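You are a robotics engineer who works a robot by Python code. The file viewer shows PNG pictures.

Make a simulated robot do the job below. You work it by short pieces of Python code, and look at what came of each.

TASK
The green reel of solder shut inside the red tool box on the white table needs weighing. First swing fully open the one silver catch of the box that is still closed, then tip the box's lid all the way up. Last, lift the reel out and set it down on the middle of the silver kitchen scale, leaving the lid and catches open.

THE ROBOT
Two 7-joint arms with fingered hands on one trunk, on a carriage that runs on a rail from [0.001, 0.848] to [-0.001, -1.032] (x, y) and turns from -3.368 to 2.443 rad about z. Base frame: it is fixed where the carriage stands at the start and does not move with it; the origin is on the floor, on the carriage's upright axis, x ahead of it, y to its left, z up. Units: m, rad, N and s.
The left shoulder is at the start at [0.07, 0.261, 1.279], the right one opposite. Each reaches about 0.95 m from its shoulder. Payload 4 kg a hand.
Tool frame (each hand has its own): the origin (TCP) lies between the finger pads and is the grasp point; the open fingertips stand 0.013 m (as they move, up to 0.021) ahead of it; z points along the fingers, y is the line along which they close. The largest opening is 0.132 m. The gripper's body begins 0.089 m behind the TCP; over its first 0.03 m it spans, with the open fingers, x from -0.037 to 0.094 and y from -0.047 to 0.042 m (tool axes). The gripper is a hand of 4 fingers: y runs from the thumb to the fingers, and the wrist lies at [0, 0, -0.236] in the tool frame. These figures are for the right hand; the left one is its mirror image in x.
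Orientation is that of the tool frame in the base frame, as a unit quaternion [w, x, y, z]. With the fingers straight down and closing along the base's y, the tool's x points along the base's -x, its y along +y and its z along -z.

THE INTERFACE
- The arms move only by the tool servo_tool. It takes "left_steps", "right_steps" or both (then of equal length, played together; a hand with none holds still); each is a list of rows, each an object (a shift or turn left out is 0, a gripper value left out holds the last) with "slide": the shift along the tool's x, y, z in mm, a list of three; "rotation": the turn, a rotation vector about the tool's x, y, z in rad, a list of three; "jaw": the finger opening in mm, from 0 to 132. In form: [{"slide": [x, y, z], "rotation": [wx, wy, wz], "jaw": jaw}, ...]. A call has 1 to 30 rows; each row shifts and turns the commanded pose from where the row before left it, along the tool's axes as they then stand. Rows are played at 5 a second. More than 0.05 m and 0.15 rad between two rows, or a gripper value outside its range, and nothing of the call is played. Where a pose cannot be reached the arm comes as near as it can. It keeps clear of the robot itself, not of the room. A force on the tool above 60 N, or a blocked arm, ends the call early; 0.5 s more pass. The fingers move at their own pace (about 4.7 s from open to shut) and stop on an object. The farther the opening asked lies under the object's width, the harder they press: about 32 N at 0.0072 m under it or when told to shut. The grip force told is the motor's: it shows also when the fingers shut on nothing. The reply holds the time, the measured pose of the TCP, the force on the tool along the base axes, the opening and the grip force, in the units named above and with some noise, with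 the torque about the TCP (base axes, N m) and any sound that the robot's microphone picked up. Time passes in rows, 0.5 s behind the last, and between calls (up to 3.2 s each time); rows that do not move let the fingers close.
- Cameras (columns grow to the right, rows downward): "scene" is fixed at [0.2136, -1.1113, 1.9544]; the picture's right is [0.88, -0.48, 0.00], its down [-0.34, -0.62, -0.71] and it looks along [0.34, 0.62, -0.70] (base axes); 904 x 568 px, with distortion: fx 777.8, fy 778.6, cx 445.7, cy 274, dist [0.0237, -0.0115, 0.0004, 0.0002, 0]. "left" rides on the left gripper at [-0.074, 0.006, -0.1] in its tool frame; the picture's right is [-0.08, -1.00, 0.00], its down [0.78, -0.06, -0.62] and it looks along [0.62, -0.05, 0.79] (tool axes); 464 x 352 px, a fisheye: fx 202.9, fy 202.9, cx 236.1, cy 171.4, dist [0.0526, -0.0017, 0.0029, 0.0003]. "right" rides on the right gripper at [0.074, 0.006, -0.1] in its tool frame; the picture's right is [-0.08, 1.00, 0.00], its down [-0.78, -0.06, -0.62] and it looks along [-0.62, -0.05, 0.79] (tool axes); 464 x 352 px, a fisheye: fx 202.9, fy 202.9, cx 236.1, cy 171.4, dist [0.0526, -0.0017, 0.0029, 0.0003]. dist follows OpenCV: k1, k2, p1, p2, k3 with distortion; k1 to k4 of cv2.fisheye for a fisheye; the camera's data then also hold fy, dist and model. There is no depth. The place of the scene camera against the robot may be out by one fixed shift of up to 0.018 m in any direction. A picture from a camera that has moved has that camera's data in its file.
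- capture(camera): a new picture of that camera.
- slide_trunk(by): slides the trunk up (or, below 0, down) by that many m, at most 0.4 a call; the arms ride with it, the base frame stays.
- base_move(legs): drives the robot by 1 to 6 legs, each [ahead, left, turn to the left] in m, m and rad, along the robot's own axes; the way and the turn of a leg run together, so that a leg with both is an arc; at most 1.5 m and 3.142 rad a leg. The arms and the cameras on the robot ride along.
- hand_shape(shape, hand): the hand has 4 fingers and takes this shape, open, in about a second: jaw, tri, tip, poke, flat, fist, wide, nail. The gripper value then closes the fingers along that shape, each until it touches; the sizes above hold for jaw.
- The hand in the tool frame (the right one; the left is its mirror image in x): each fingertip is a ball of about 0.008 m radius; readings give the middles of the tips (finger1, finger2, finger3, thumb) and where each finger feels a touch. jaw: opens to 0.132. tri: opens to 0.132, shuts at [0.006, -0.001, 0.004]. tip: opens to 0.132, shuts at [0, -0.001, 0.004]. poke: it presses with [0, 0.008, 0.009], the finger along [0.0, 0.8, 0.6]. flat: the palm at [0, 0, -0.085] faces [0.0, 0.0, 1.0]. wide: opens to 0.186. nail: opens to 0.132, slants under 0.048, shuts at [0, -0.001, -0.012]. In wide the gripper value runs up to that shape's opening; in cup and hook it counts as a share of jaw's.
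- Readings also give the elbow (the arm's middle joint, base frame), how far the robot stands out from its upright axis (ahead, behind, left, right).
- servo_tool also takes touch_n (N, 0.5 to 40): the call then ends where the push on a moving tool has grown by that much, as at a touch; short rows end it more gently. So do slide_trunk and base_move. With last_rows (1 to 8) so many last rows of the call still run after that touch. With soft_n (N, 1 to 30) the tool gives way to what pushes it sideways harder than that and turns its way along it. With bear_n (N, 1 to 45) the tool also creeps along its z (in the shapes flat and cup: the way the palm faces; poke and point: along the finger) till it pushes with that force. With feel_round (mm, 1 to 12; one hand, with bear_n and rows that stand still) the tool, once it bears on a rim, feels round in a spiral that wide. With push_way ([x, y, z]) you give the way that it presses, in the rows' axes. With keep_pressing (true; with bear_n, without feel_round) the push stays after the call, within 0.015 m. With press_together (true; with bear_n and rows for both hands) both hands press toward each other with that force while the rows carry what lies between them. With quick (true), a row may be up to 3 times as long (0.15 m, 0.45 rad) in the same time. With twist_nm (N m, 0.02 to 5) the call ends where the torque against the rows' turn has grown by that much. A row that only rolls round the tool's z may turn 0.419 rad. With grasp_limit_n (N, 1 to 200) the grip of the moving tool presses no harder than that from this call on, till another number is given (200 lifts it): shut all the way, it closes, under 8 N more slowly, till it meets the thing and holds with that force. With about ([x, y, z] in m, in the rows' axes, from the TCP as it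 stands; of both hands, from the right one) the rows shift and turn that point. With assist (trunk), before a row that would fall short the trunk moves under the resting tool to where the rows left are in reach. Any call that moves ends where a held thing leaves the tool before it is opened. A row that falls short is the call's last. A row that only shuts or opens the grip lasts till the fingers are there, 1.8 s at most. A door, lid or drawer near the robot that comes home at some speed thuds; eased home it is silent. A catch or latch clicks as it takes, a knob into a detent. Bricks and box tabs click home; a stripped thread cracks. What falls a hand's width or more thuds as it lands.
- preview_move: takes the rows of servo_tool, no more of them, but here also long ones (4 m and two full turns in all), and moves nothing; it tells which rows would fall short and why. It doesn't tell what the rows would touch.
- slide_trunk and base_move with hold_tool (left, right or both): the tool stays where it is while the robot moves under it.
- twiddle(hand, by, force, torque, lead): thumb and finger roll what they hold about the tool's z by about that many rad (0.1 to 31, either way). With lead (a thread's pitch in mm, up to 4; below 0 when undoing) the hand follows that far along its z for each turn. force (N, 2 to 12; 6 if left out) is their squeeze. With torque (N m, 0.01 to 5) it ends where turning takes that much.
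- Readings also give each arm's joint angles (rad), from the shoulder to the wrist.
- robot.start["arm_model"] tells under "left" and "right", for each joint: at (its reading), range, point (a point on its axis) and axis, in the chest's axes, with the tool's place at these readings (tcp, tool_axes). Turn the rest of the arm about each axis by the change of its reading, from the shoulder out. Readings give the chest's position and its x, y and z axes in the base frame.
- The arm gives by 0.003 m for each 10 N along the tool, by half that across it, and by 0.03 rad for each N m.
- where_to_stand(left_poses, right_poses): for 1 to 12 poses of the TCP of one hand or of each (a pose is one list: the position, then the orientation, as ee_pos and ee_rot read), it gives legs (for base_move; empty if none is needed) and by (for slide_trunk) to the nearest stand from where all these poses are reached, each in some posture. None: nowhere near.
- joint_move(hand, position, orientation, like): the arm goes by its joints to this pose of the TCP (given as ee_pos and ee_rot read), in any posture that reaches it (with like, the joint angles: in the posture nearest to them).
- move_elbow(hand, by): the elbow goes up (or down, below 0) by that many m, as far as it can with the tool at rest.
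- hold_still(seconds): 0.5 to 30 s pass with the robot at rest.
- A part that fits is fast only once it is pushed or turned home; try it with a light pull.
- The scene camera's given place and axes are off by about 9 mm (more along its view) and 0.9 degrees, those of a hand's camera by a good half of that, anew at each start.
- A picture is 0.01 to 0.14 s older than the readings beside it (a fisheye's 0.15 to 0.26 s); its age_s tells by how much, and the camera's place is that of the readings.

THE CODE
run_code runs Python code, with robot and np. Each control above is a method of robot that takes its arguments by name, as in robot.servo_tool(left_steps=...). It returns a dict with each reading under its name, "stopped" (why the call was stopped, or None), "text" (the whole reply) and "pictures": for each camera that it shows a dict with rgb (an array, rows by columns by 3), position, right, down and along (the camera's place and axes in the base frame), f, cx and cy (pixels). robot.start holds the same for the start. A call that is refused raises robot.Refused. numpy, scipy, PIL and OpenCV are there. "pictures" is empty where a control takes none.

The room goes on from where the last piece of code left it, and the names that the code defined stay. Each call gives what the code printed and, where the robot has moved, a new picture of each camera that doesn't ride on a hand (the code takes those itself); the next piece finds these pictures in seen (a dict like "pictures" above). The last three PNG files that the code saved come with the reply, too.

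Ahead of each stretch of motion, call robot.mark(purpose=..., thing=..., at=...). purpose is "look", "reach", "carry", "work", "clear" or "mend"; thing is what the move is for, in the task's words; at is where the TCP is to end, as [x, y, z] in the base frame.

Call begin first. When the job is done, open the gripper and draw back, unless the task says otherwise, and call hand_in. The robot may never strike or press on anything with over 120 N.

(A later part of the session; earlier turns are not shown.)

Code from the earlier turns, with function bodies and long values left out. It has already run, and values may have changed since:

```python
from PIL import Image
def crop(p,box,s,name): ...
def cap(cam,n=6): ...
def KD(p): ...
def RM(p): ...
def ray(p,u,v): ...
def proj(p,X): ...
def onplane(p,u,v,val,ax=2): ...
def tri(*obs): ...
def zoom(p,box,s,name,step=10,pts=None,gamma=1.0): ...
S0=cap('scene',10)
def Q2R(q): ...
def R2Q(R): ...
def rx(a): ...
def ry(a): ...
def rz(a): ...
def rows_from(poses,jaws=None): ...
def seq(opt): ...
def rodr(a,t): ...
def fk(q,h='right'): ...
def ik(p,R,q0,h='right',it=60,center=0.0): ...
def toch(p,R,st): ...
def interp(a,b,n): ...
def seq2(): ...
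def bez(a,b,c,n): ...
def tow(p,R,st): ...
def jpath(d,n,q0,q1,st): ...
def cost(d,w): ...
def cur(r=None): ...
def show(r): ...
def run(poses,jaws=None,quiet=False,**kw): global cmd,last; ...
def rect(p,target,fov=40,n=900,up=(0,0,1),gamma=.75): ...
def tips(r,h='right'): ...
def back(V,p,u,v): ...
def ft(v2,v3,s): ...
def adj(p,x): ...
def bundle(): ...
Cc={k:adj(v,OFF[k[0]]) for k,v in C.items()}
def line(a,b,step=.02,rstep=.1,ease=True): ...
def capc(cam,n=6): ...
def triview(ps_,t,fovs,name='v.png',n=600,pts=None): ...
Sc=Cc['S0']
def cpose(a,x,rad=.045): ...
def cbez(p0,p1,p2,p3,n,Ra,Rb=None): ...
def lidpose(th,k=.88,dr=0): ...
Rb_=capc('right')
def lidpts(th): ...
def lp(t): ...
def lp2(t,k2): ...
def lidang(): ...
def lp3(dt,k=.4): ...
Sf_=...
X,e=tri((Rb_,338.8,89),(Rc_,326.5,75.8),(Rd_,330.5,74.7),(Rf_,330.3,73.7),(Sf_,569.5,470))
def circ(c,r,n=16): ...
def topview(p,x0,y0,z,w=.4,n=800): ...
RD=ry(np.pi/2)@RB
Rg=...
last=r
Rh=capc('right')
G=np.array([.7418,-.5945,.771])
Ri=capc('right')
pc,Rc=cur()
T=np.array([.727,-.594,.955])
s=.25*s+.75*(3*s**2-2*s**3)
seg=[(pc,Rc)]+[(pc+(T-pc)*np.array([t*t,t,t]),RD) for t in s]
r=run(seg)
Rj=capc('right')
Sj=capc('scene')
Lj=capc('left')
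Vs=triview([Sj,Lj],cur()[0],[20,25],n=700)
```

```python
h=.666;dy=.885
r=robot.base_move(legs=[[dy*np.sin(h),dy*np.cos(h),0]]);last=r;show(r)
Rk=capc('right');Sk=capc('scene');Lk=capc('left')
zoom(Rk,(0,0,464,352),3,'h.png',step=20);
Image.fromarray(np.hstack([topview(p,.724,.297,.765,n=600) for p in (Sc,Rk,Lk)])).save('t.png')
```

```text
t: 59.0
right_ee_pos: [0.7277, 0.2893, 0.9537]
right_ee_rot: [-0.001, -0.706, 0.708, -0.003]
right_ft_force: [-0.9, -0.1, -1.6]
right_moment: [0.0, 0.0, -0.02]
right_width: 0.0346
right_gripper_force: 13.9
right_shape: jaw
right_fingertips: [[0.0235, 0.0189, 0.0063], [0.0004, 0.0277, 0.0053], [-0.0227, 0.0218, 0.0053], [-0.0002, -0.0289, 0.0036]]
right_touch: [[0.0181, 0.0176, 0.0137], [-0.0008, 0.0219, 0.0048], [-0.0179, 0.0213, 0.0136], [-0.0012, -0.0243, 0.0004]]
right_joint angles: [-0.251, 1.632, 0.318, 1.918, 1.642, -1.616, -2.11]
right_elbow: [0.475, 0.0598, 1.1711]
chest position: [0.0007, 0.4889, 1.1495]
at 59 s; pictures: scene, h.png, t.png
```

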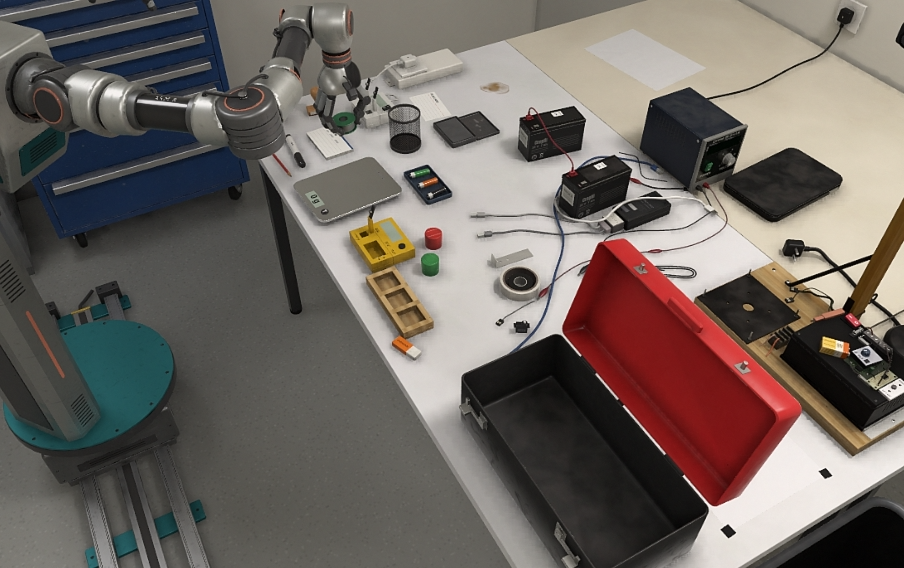

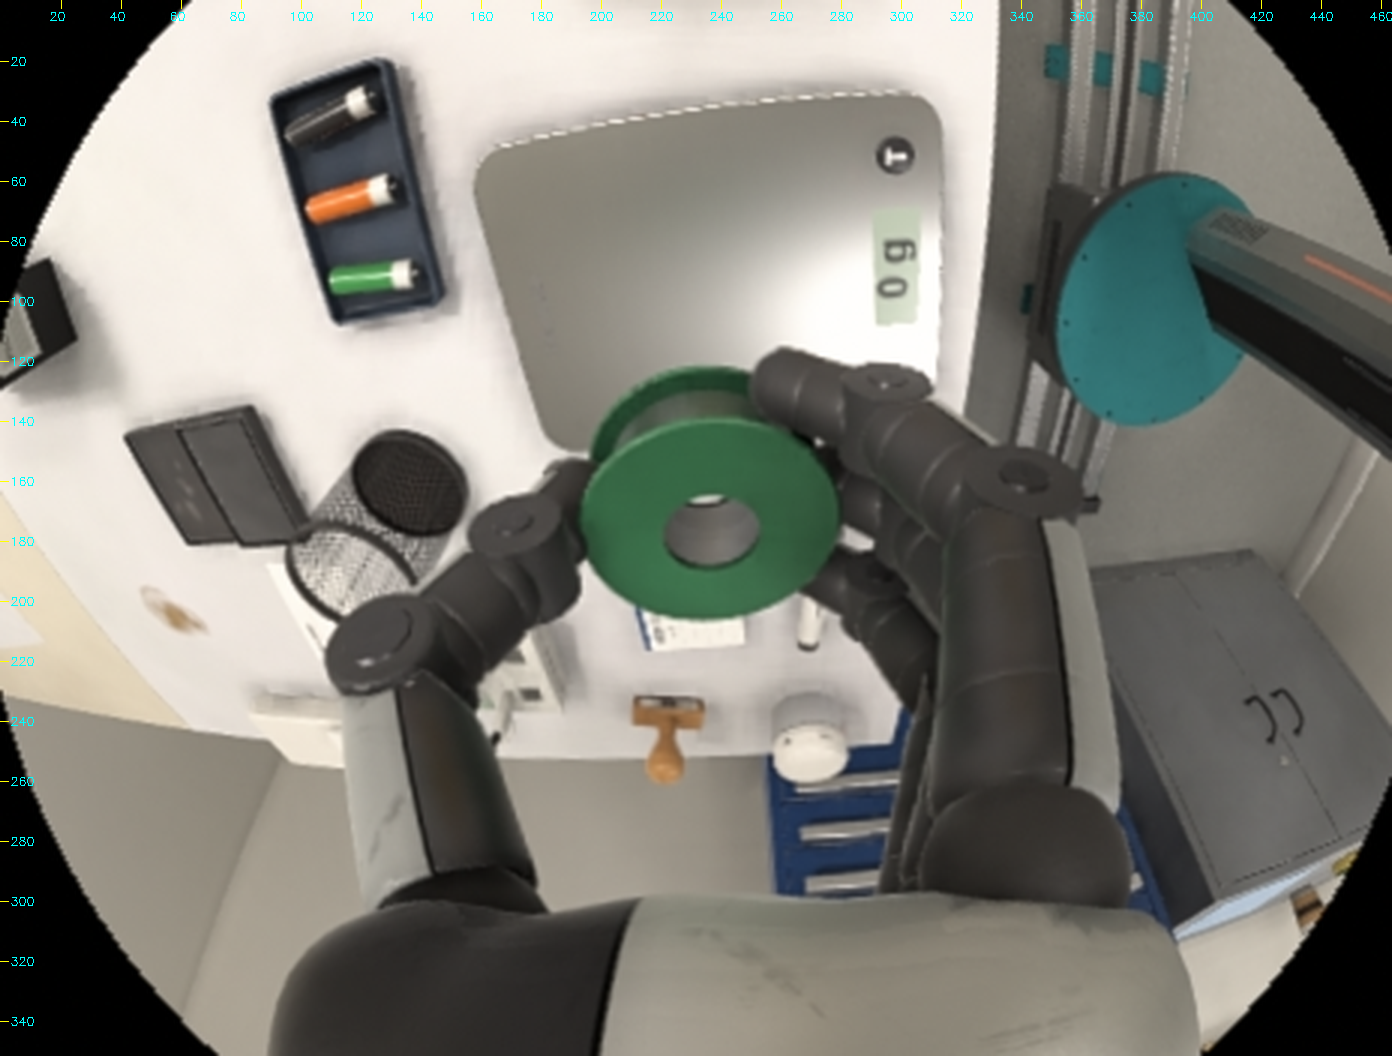

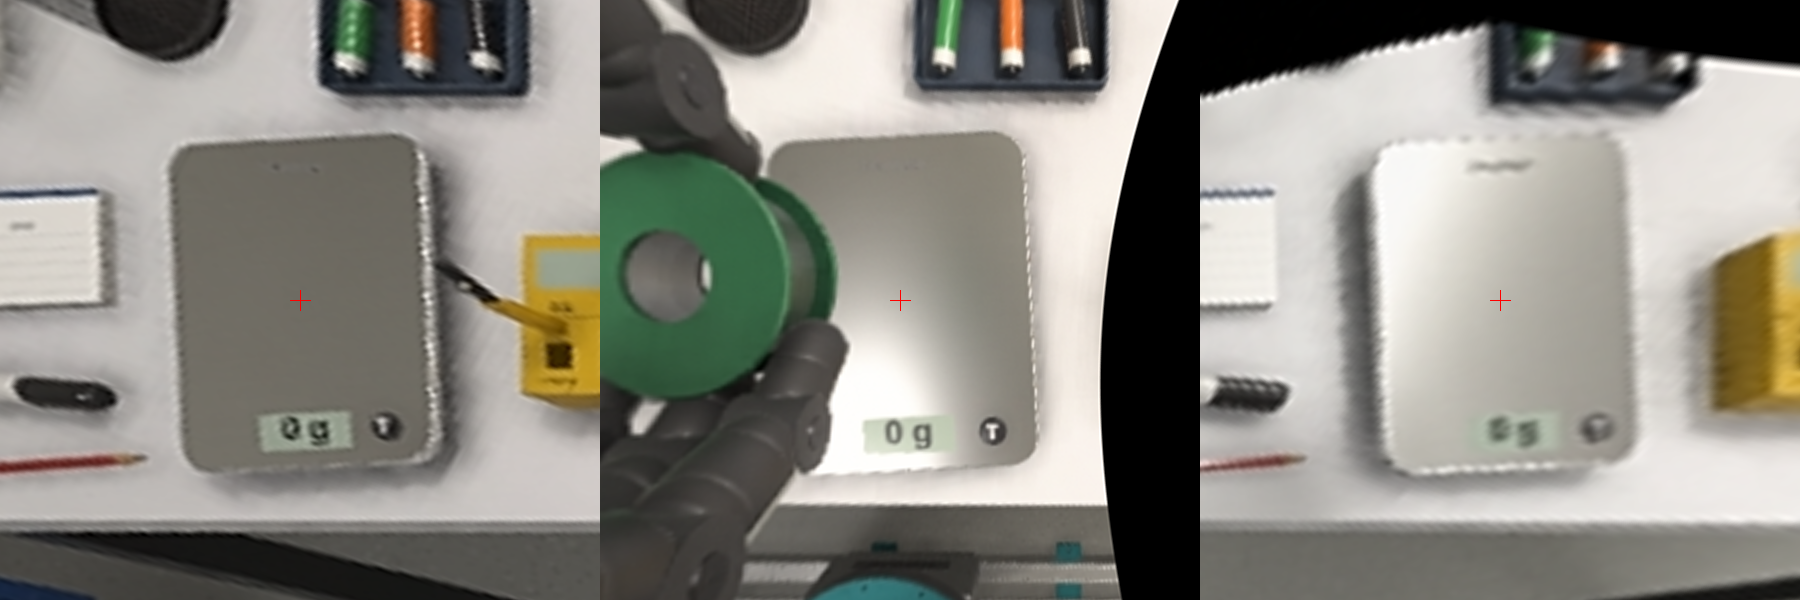

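```python
print(tri((Rk,298,51.3),(Sc,324.2,211),(Cc['L0'],140,2)))
pc,Rc=cur();T=np.array([.7265,.2945,.800])
s=np.arange(1,8)/7;s=.1*s+.9*(3*s**2-2*s**3)
seg=[(pc,Rc)]+[(pc+(T-pc)*t,RD) for t in s]
seg2=[(T-[0,0,.0015*i],RD) for i in range(15)]
t2=robot.preview_move(right_steps=rows_from(seg+seg2[1:]))['text'].split('\n')[0];print(t2)
if 'every row' in t2:
    r=run(seg,quiet=True);print(r['stopped'],r['right_ee_pos'],r['right_ft_force'])
    if r['stopped'] is None: r=run(seg2,touch_n=3)
    Rl=capc('right');Sl=capc('scene');Ll=capc('left')
    zoom(Rl,(0,0,464,352),3,'h.png',step=20);
    Vs=triview([Sl,Ll],[.724,.295,.79],[10,28],n=700)
```

```text
(array([0.6384, 0.2357, 0.7704]), [0.001, 0.0008, 0.0017])
every row is in reach
None [0.7265, 0.2962, 0.7993] [-0.1, -0.7, -1.0]
t: 63.8
right_ee_pos: [0.7265, 0.2962, 0.7832]
right_ee_rot: [0.0, -0.707, 0.708, 0.0]
right_ft_force: [-0.2, -0.9, 1.2]
right_moment: [0.03, 0.01, 0.02]
right_width: 0.0346
right_gripper_force: 14.2
right_shape: jaw
right_fingertips: [[0.0228, 0.0181, 0.005], [0.0004, 0.0277, 0.0053], [-0.0227, 0.021, 0.0043], [-0.0002, -0.0289, 0.0036]]
right_touch: [[0.0178, 0.017, 0.014], [-0.0009, 0.0217, 0.0047], [-0.0176, 0.0203, 0.0144], [-0.0009, -0.0248, -0.0008]]
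right_joint angles: [-0.757, 1.808, 0.229, 1.862, 1.588, -1.004, -2.07]
right_elbow: [0.5068, 0.0959, 1.1979]
right joints allow a turn about the tool's z of: [5.061, -0.873]
chest position: [0.0007, 0.4893, 1.1495]
stopped in row 12 (right hand): the force on the tool changed by as much as was asked; the commanded pose now lies on the row's line, as far along as the tool got
at 64 s; pictures: scene, h.png, v.png
```

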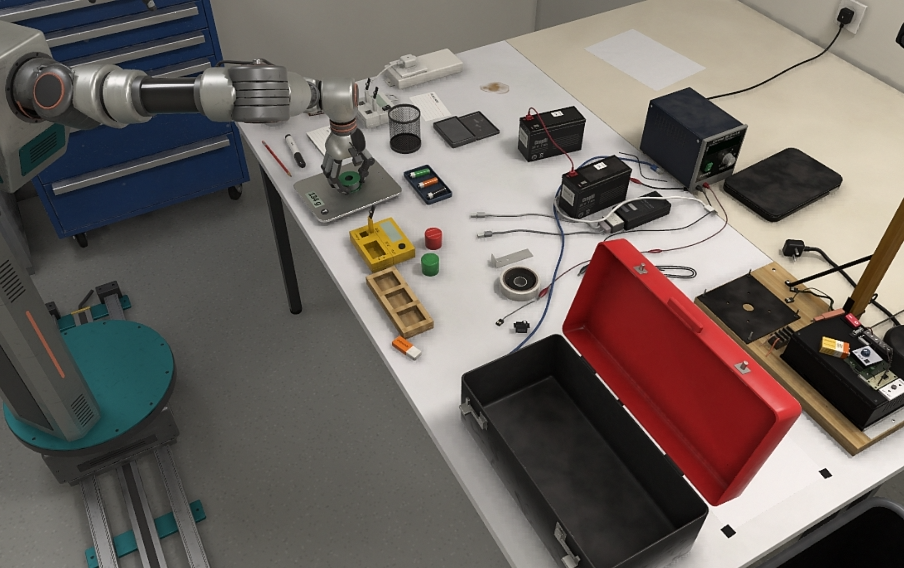

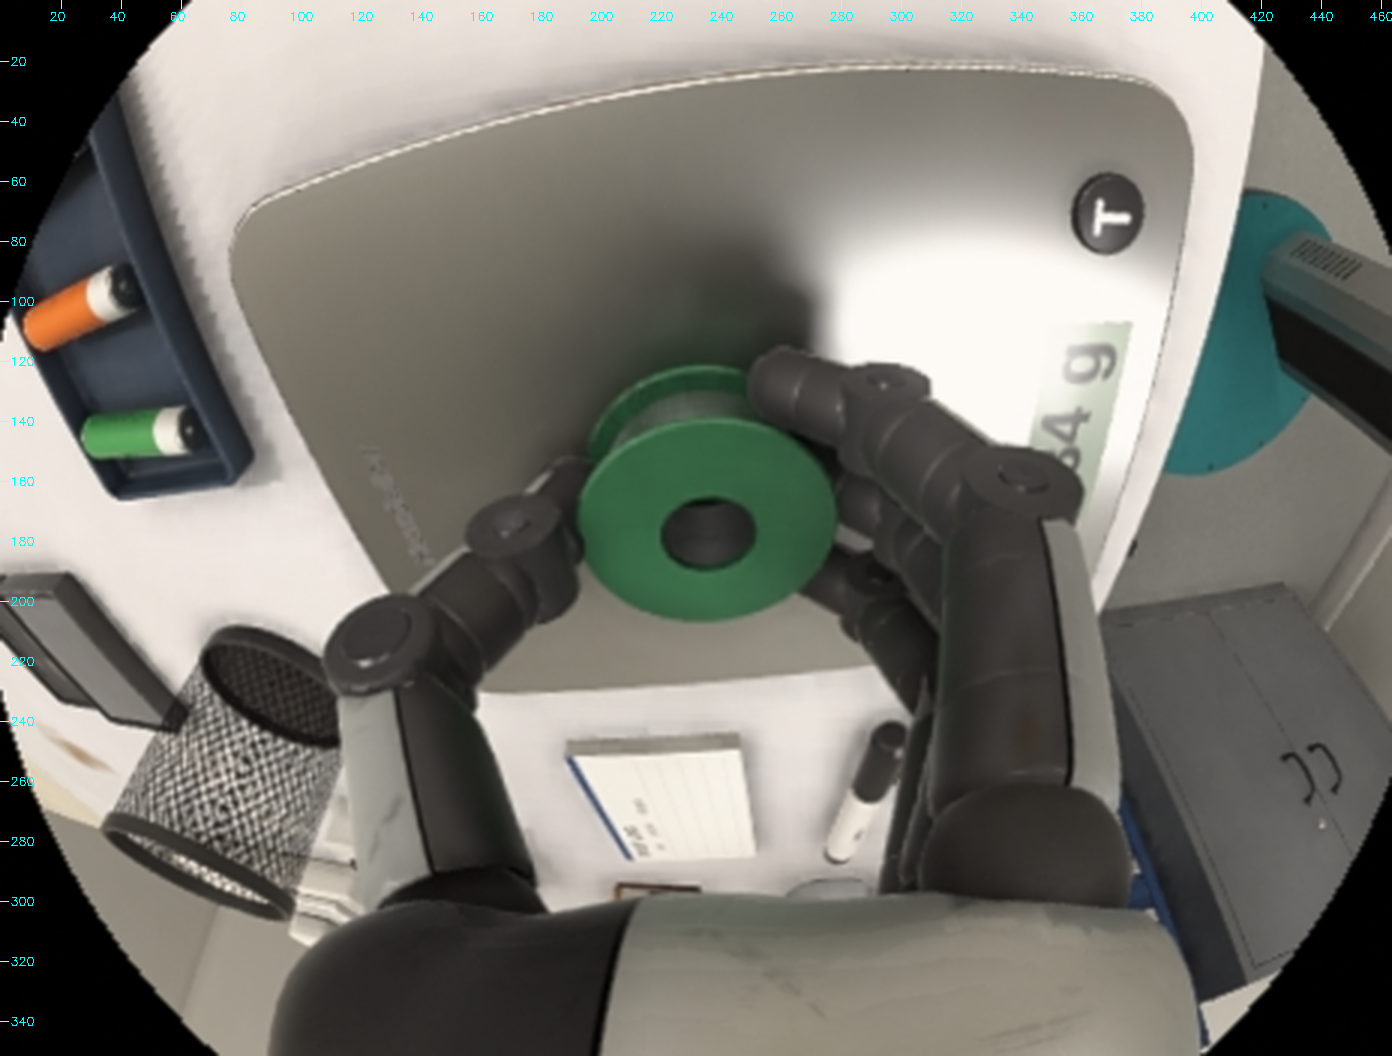

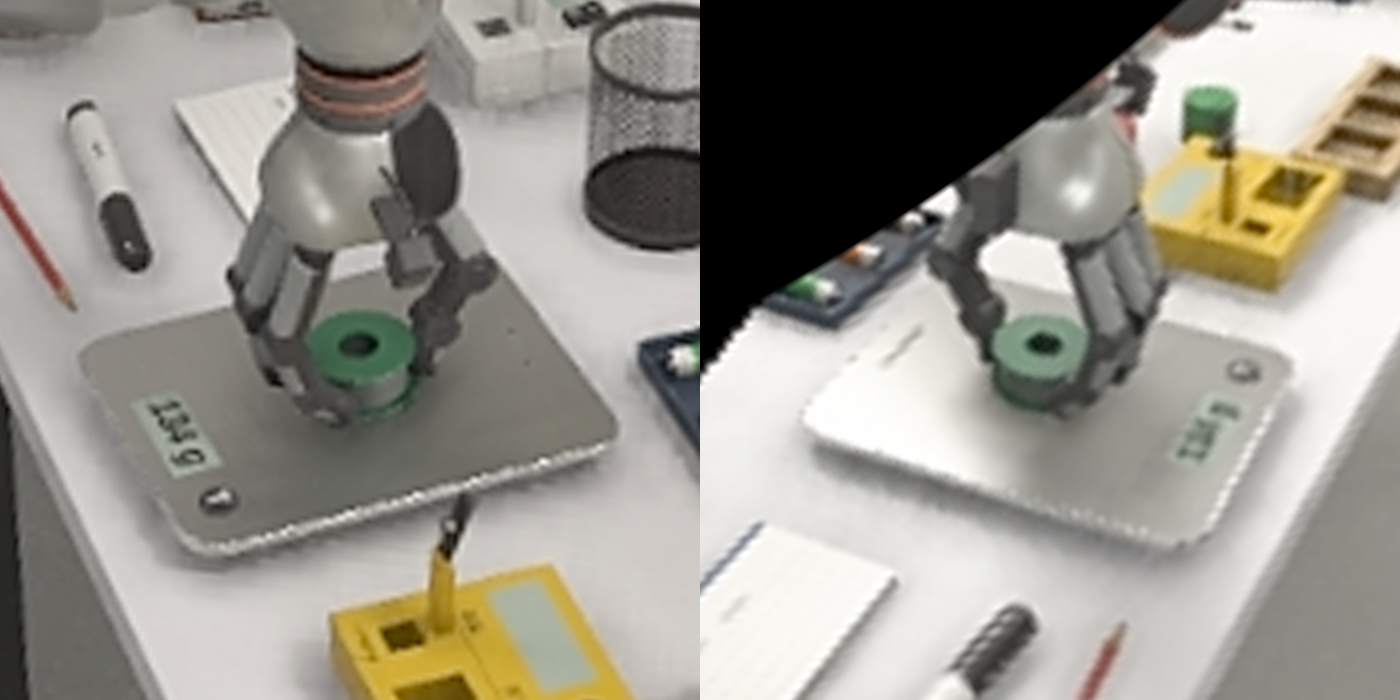

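```python
robot.mark(purpose='clear',thing='green reel of solder',at=[.68,.295,.96])
pc,Rc=cur()
r=run([(pc,Rc)]*2,[80],quiet=True);print(r['right_width'],r['right_fingertips'],r.get('right_touch'))
if r['right_width']>.07:
    r=run(cbez(pc,pc+[0,0,.09],pc+[0,0,.14],[.68,.295,.96],8,Rc))
Rm=capc('right');Sm=capc('scene');Lm=capc('left')
Image.fromarray(np.hstack([topview(p,.724,.296,.767,n=600) for p in (Sm,Rm,Lm)])).save('t.png')
a=zoom(S0,(440,220,820,568),2,None,step=40,gamma=.7);b=zoom(Sm,(440,220,820,568),2,None,step=40,gamma=.7)
Image.fromarray(np.hstack([a,b])).save('a.png')
Image.fromarray(np.clip(np.abs(Sm['rgb'].astype(int)-S0['rgb'])*3,0,255).astype(np.uint8)).save('d.png')
```

```text
0.0799 [[0.0228, 0.0482, 0.0059], [0.0005, 0.0482, 0.0067], [-0.0231, 0.0472, 0.0045], [0.0004, -0.0499, 0.0037]] None
t: 67.4
right_ee_pos: [0.6803, 0.2934, 0.9595]
right_ee_rot: [0.001, -0.707, 0.708, -0.001]
right_ft_force: [0.6, -0.4, 0.1]
right_moment: [0.0, -0.01, -0.04]
right_width: 0.08
right_gripper_force: 0.0
right_shape: jaw
right_fingertips: [[0.0228, 0.0482, 0.0059], [0.0005, 0.0482, 0.0067], [-0.0235, 0.048, 0.0049], [0.0004, -0.0499, 0.0037]]
right_joint angles: [-0.162, 1.398, 0.435, 2.098, 1.55, -1.887, -2.004]
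right_elbow: [0.4605, 0.0458, 1.0928]
right joints allow a turn about the tool's z of: [4.887, -0.873]
chest position: [0.0007, 0.4894, 1.1495]
at 67 s; pictures: scene, t.png, a.png, d.png
```

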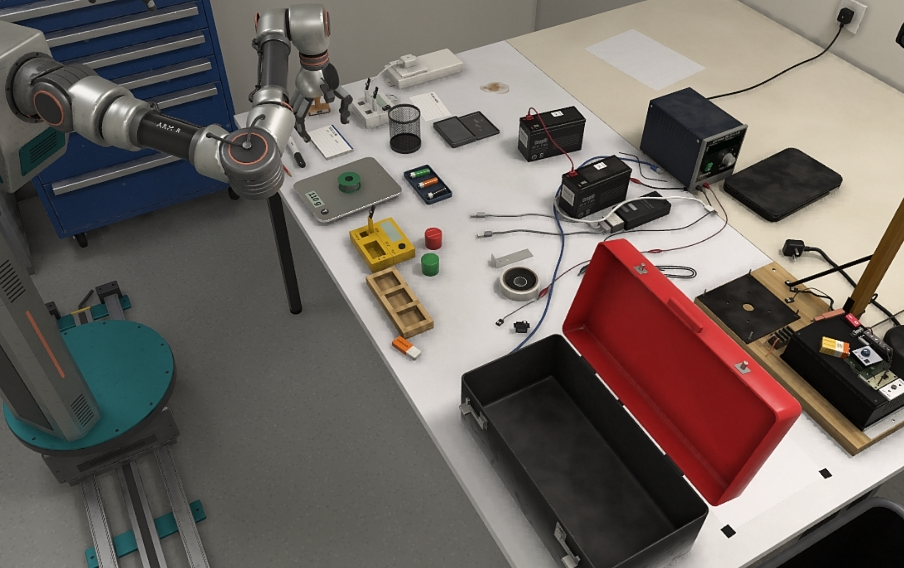

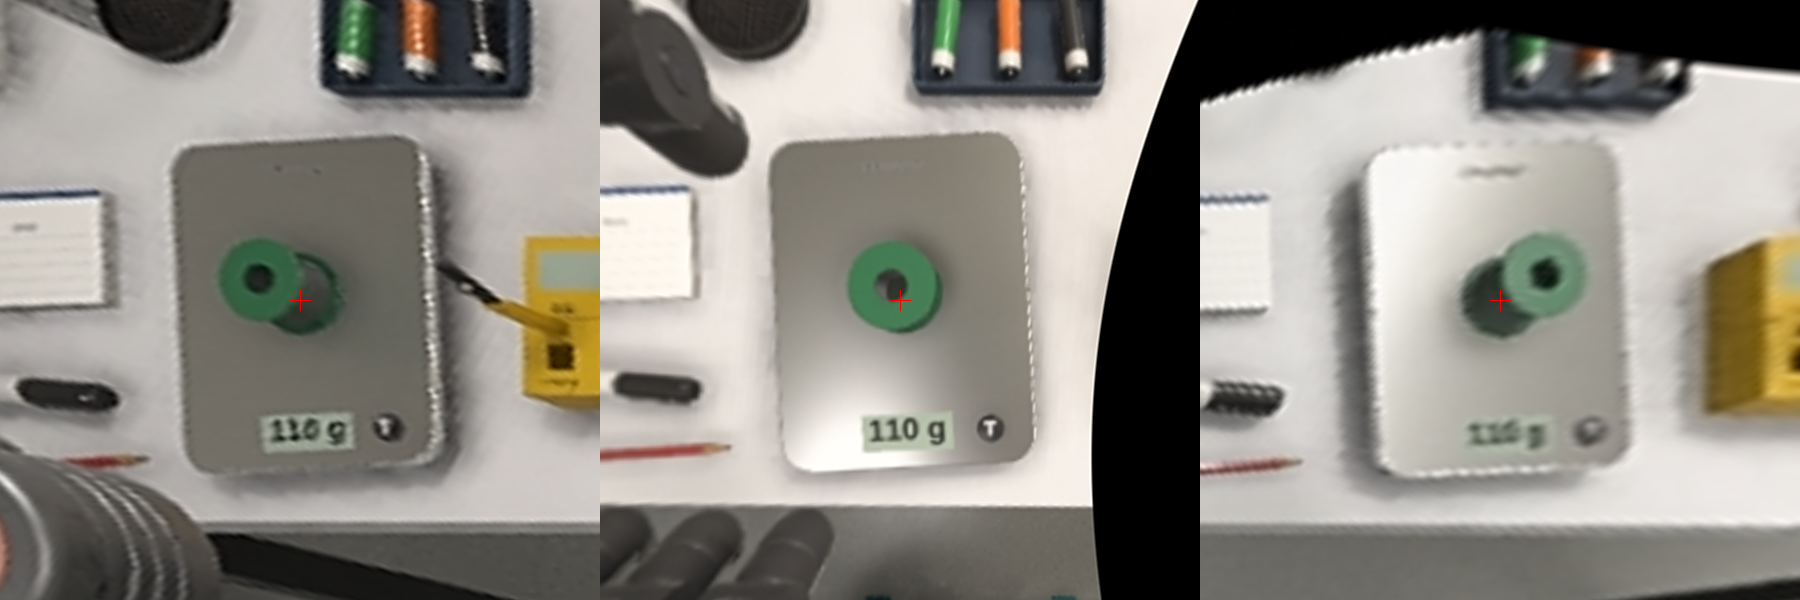

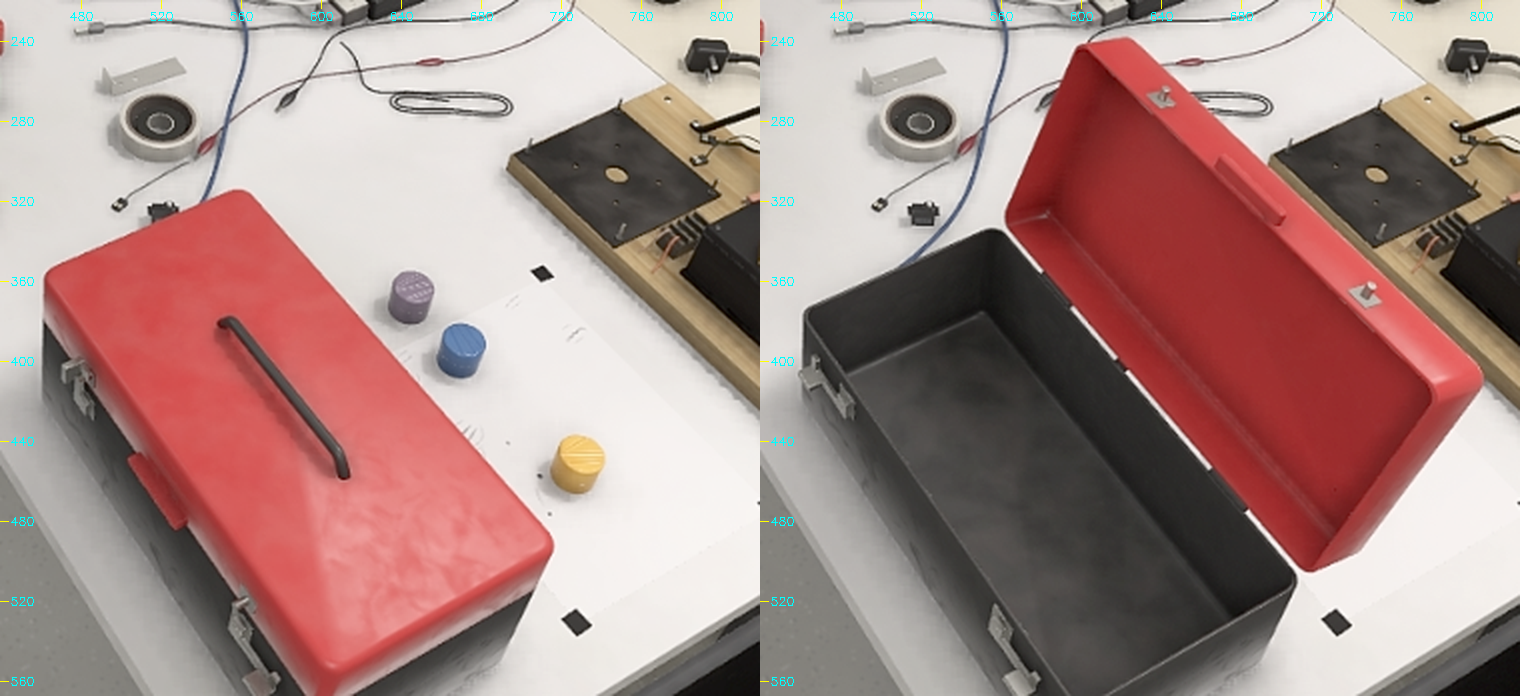

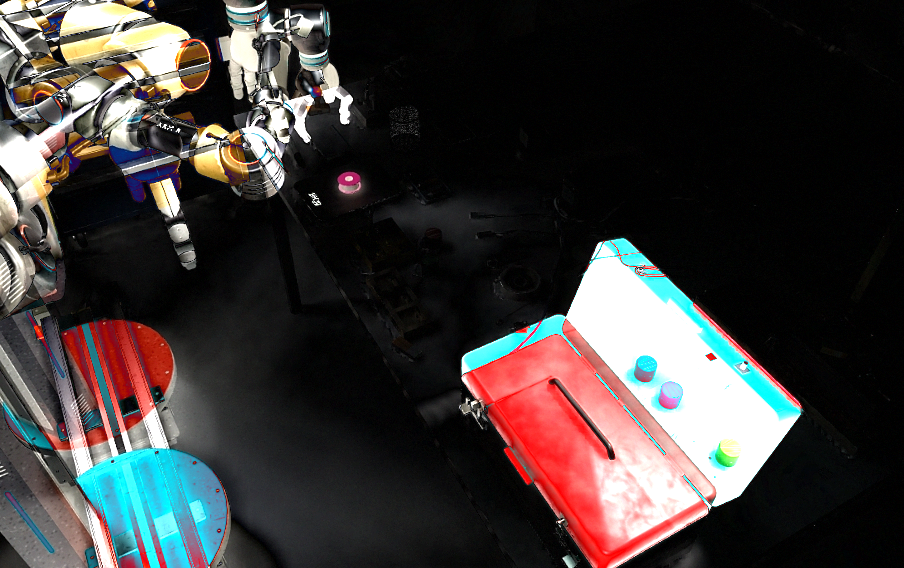

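Request:
hand_in()

```text
Handed in.
```

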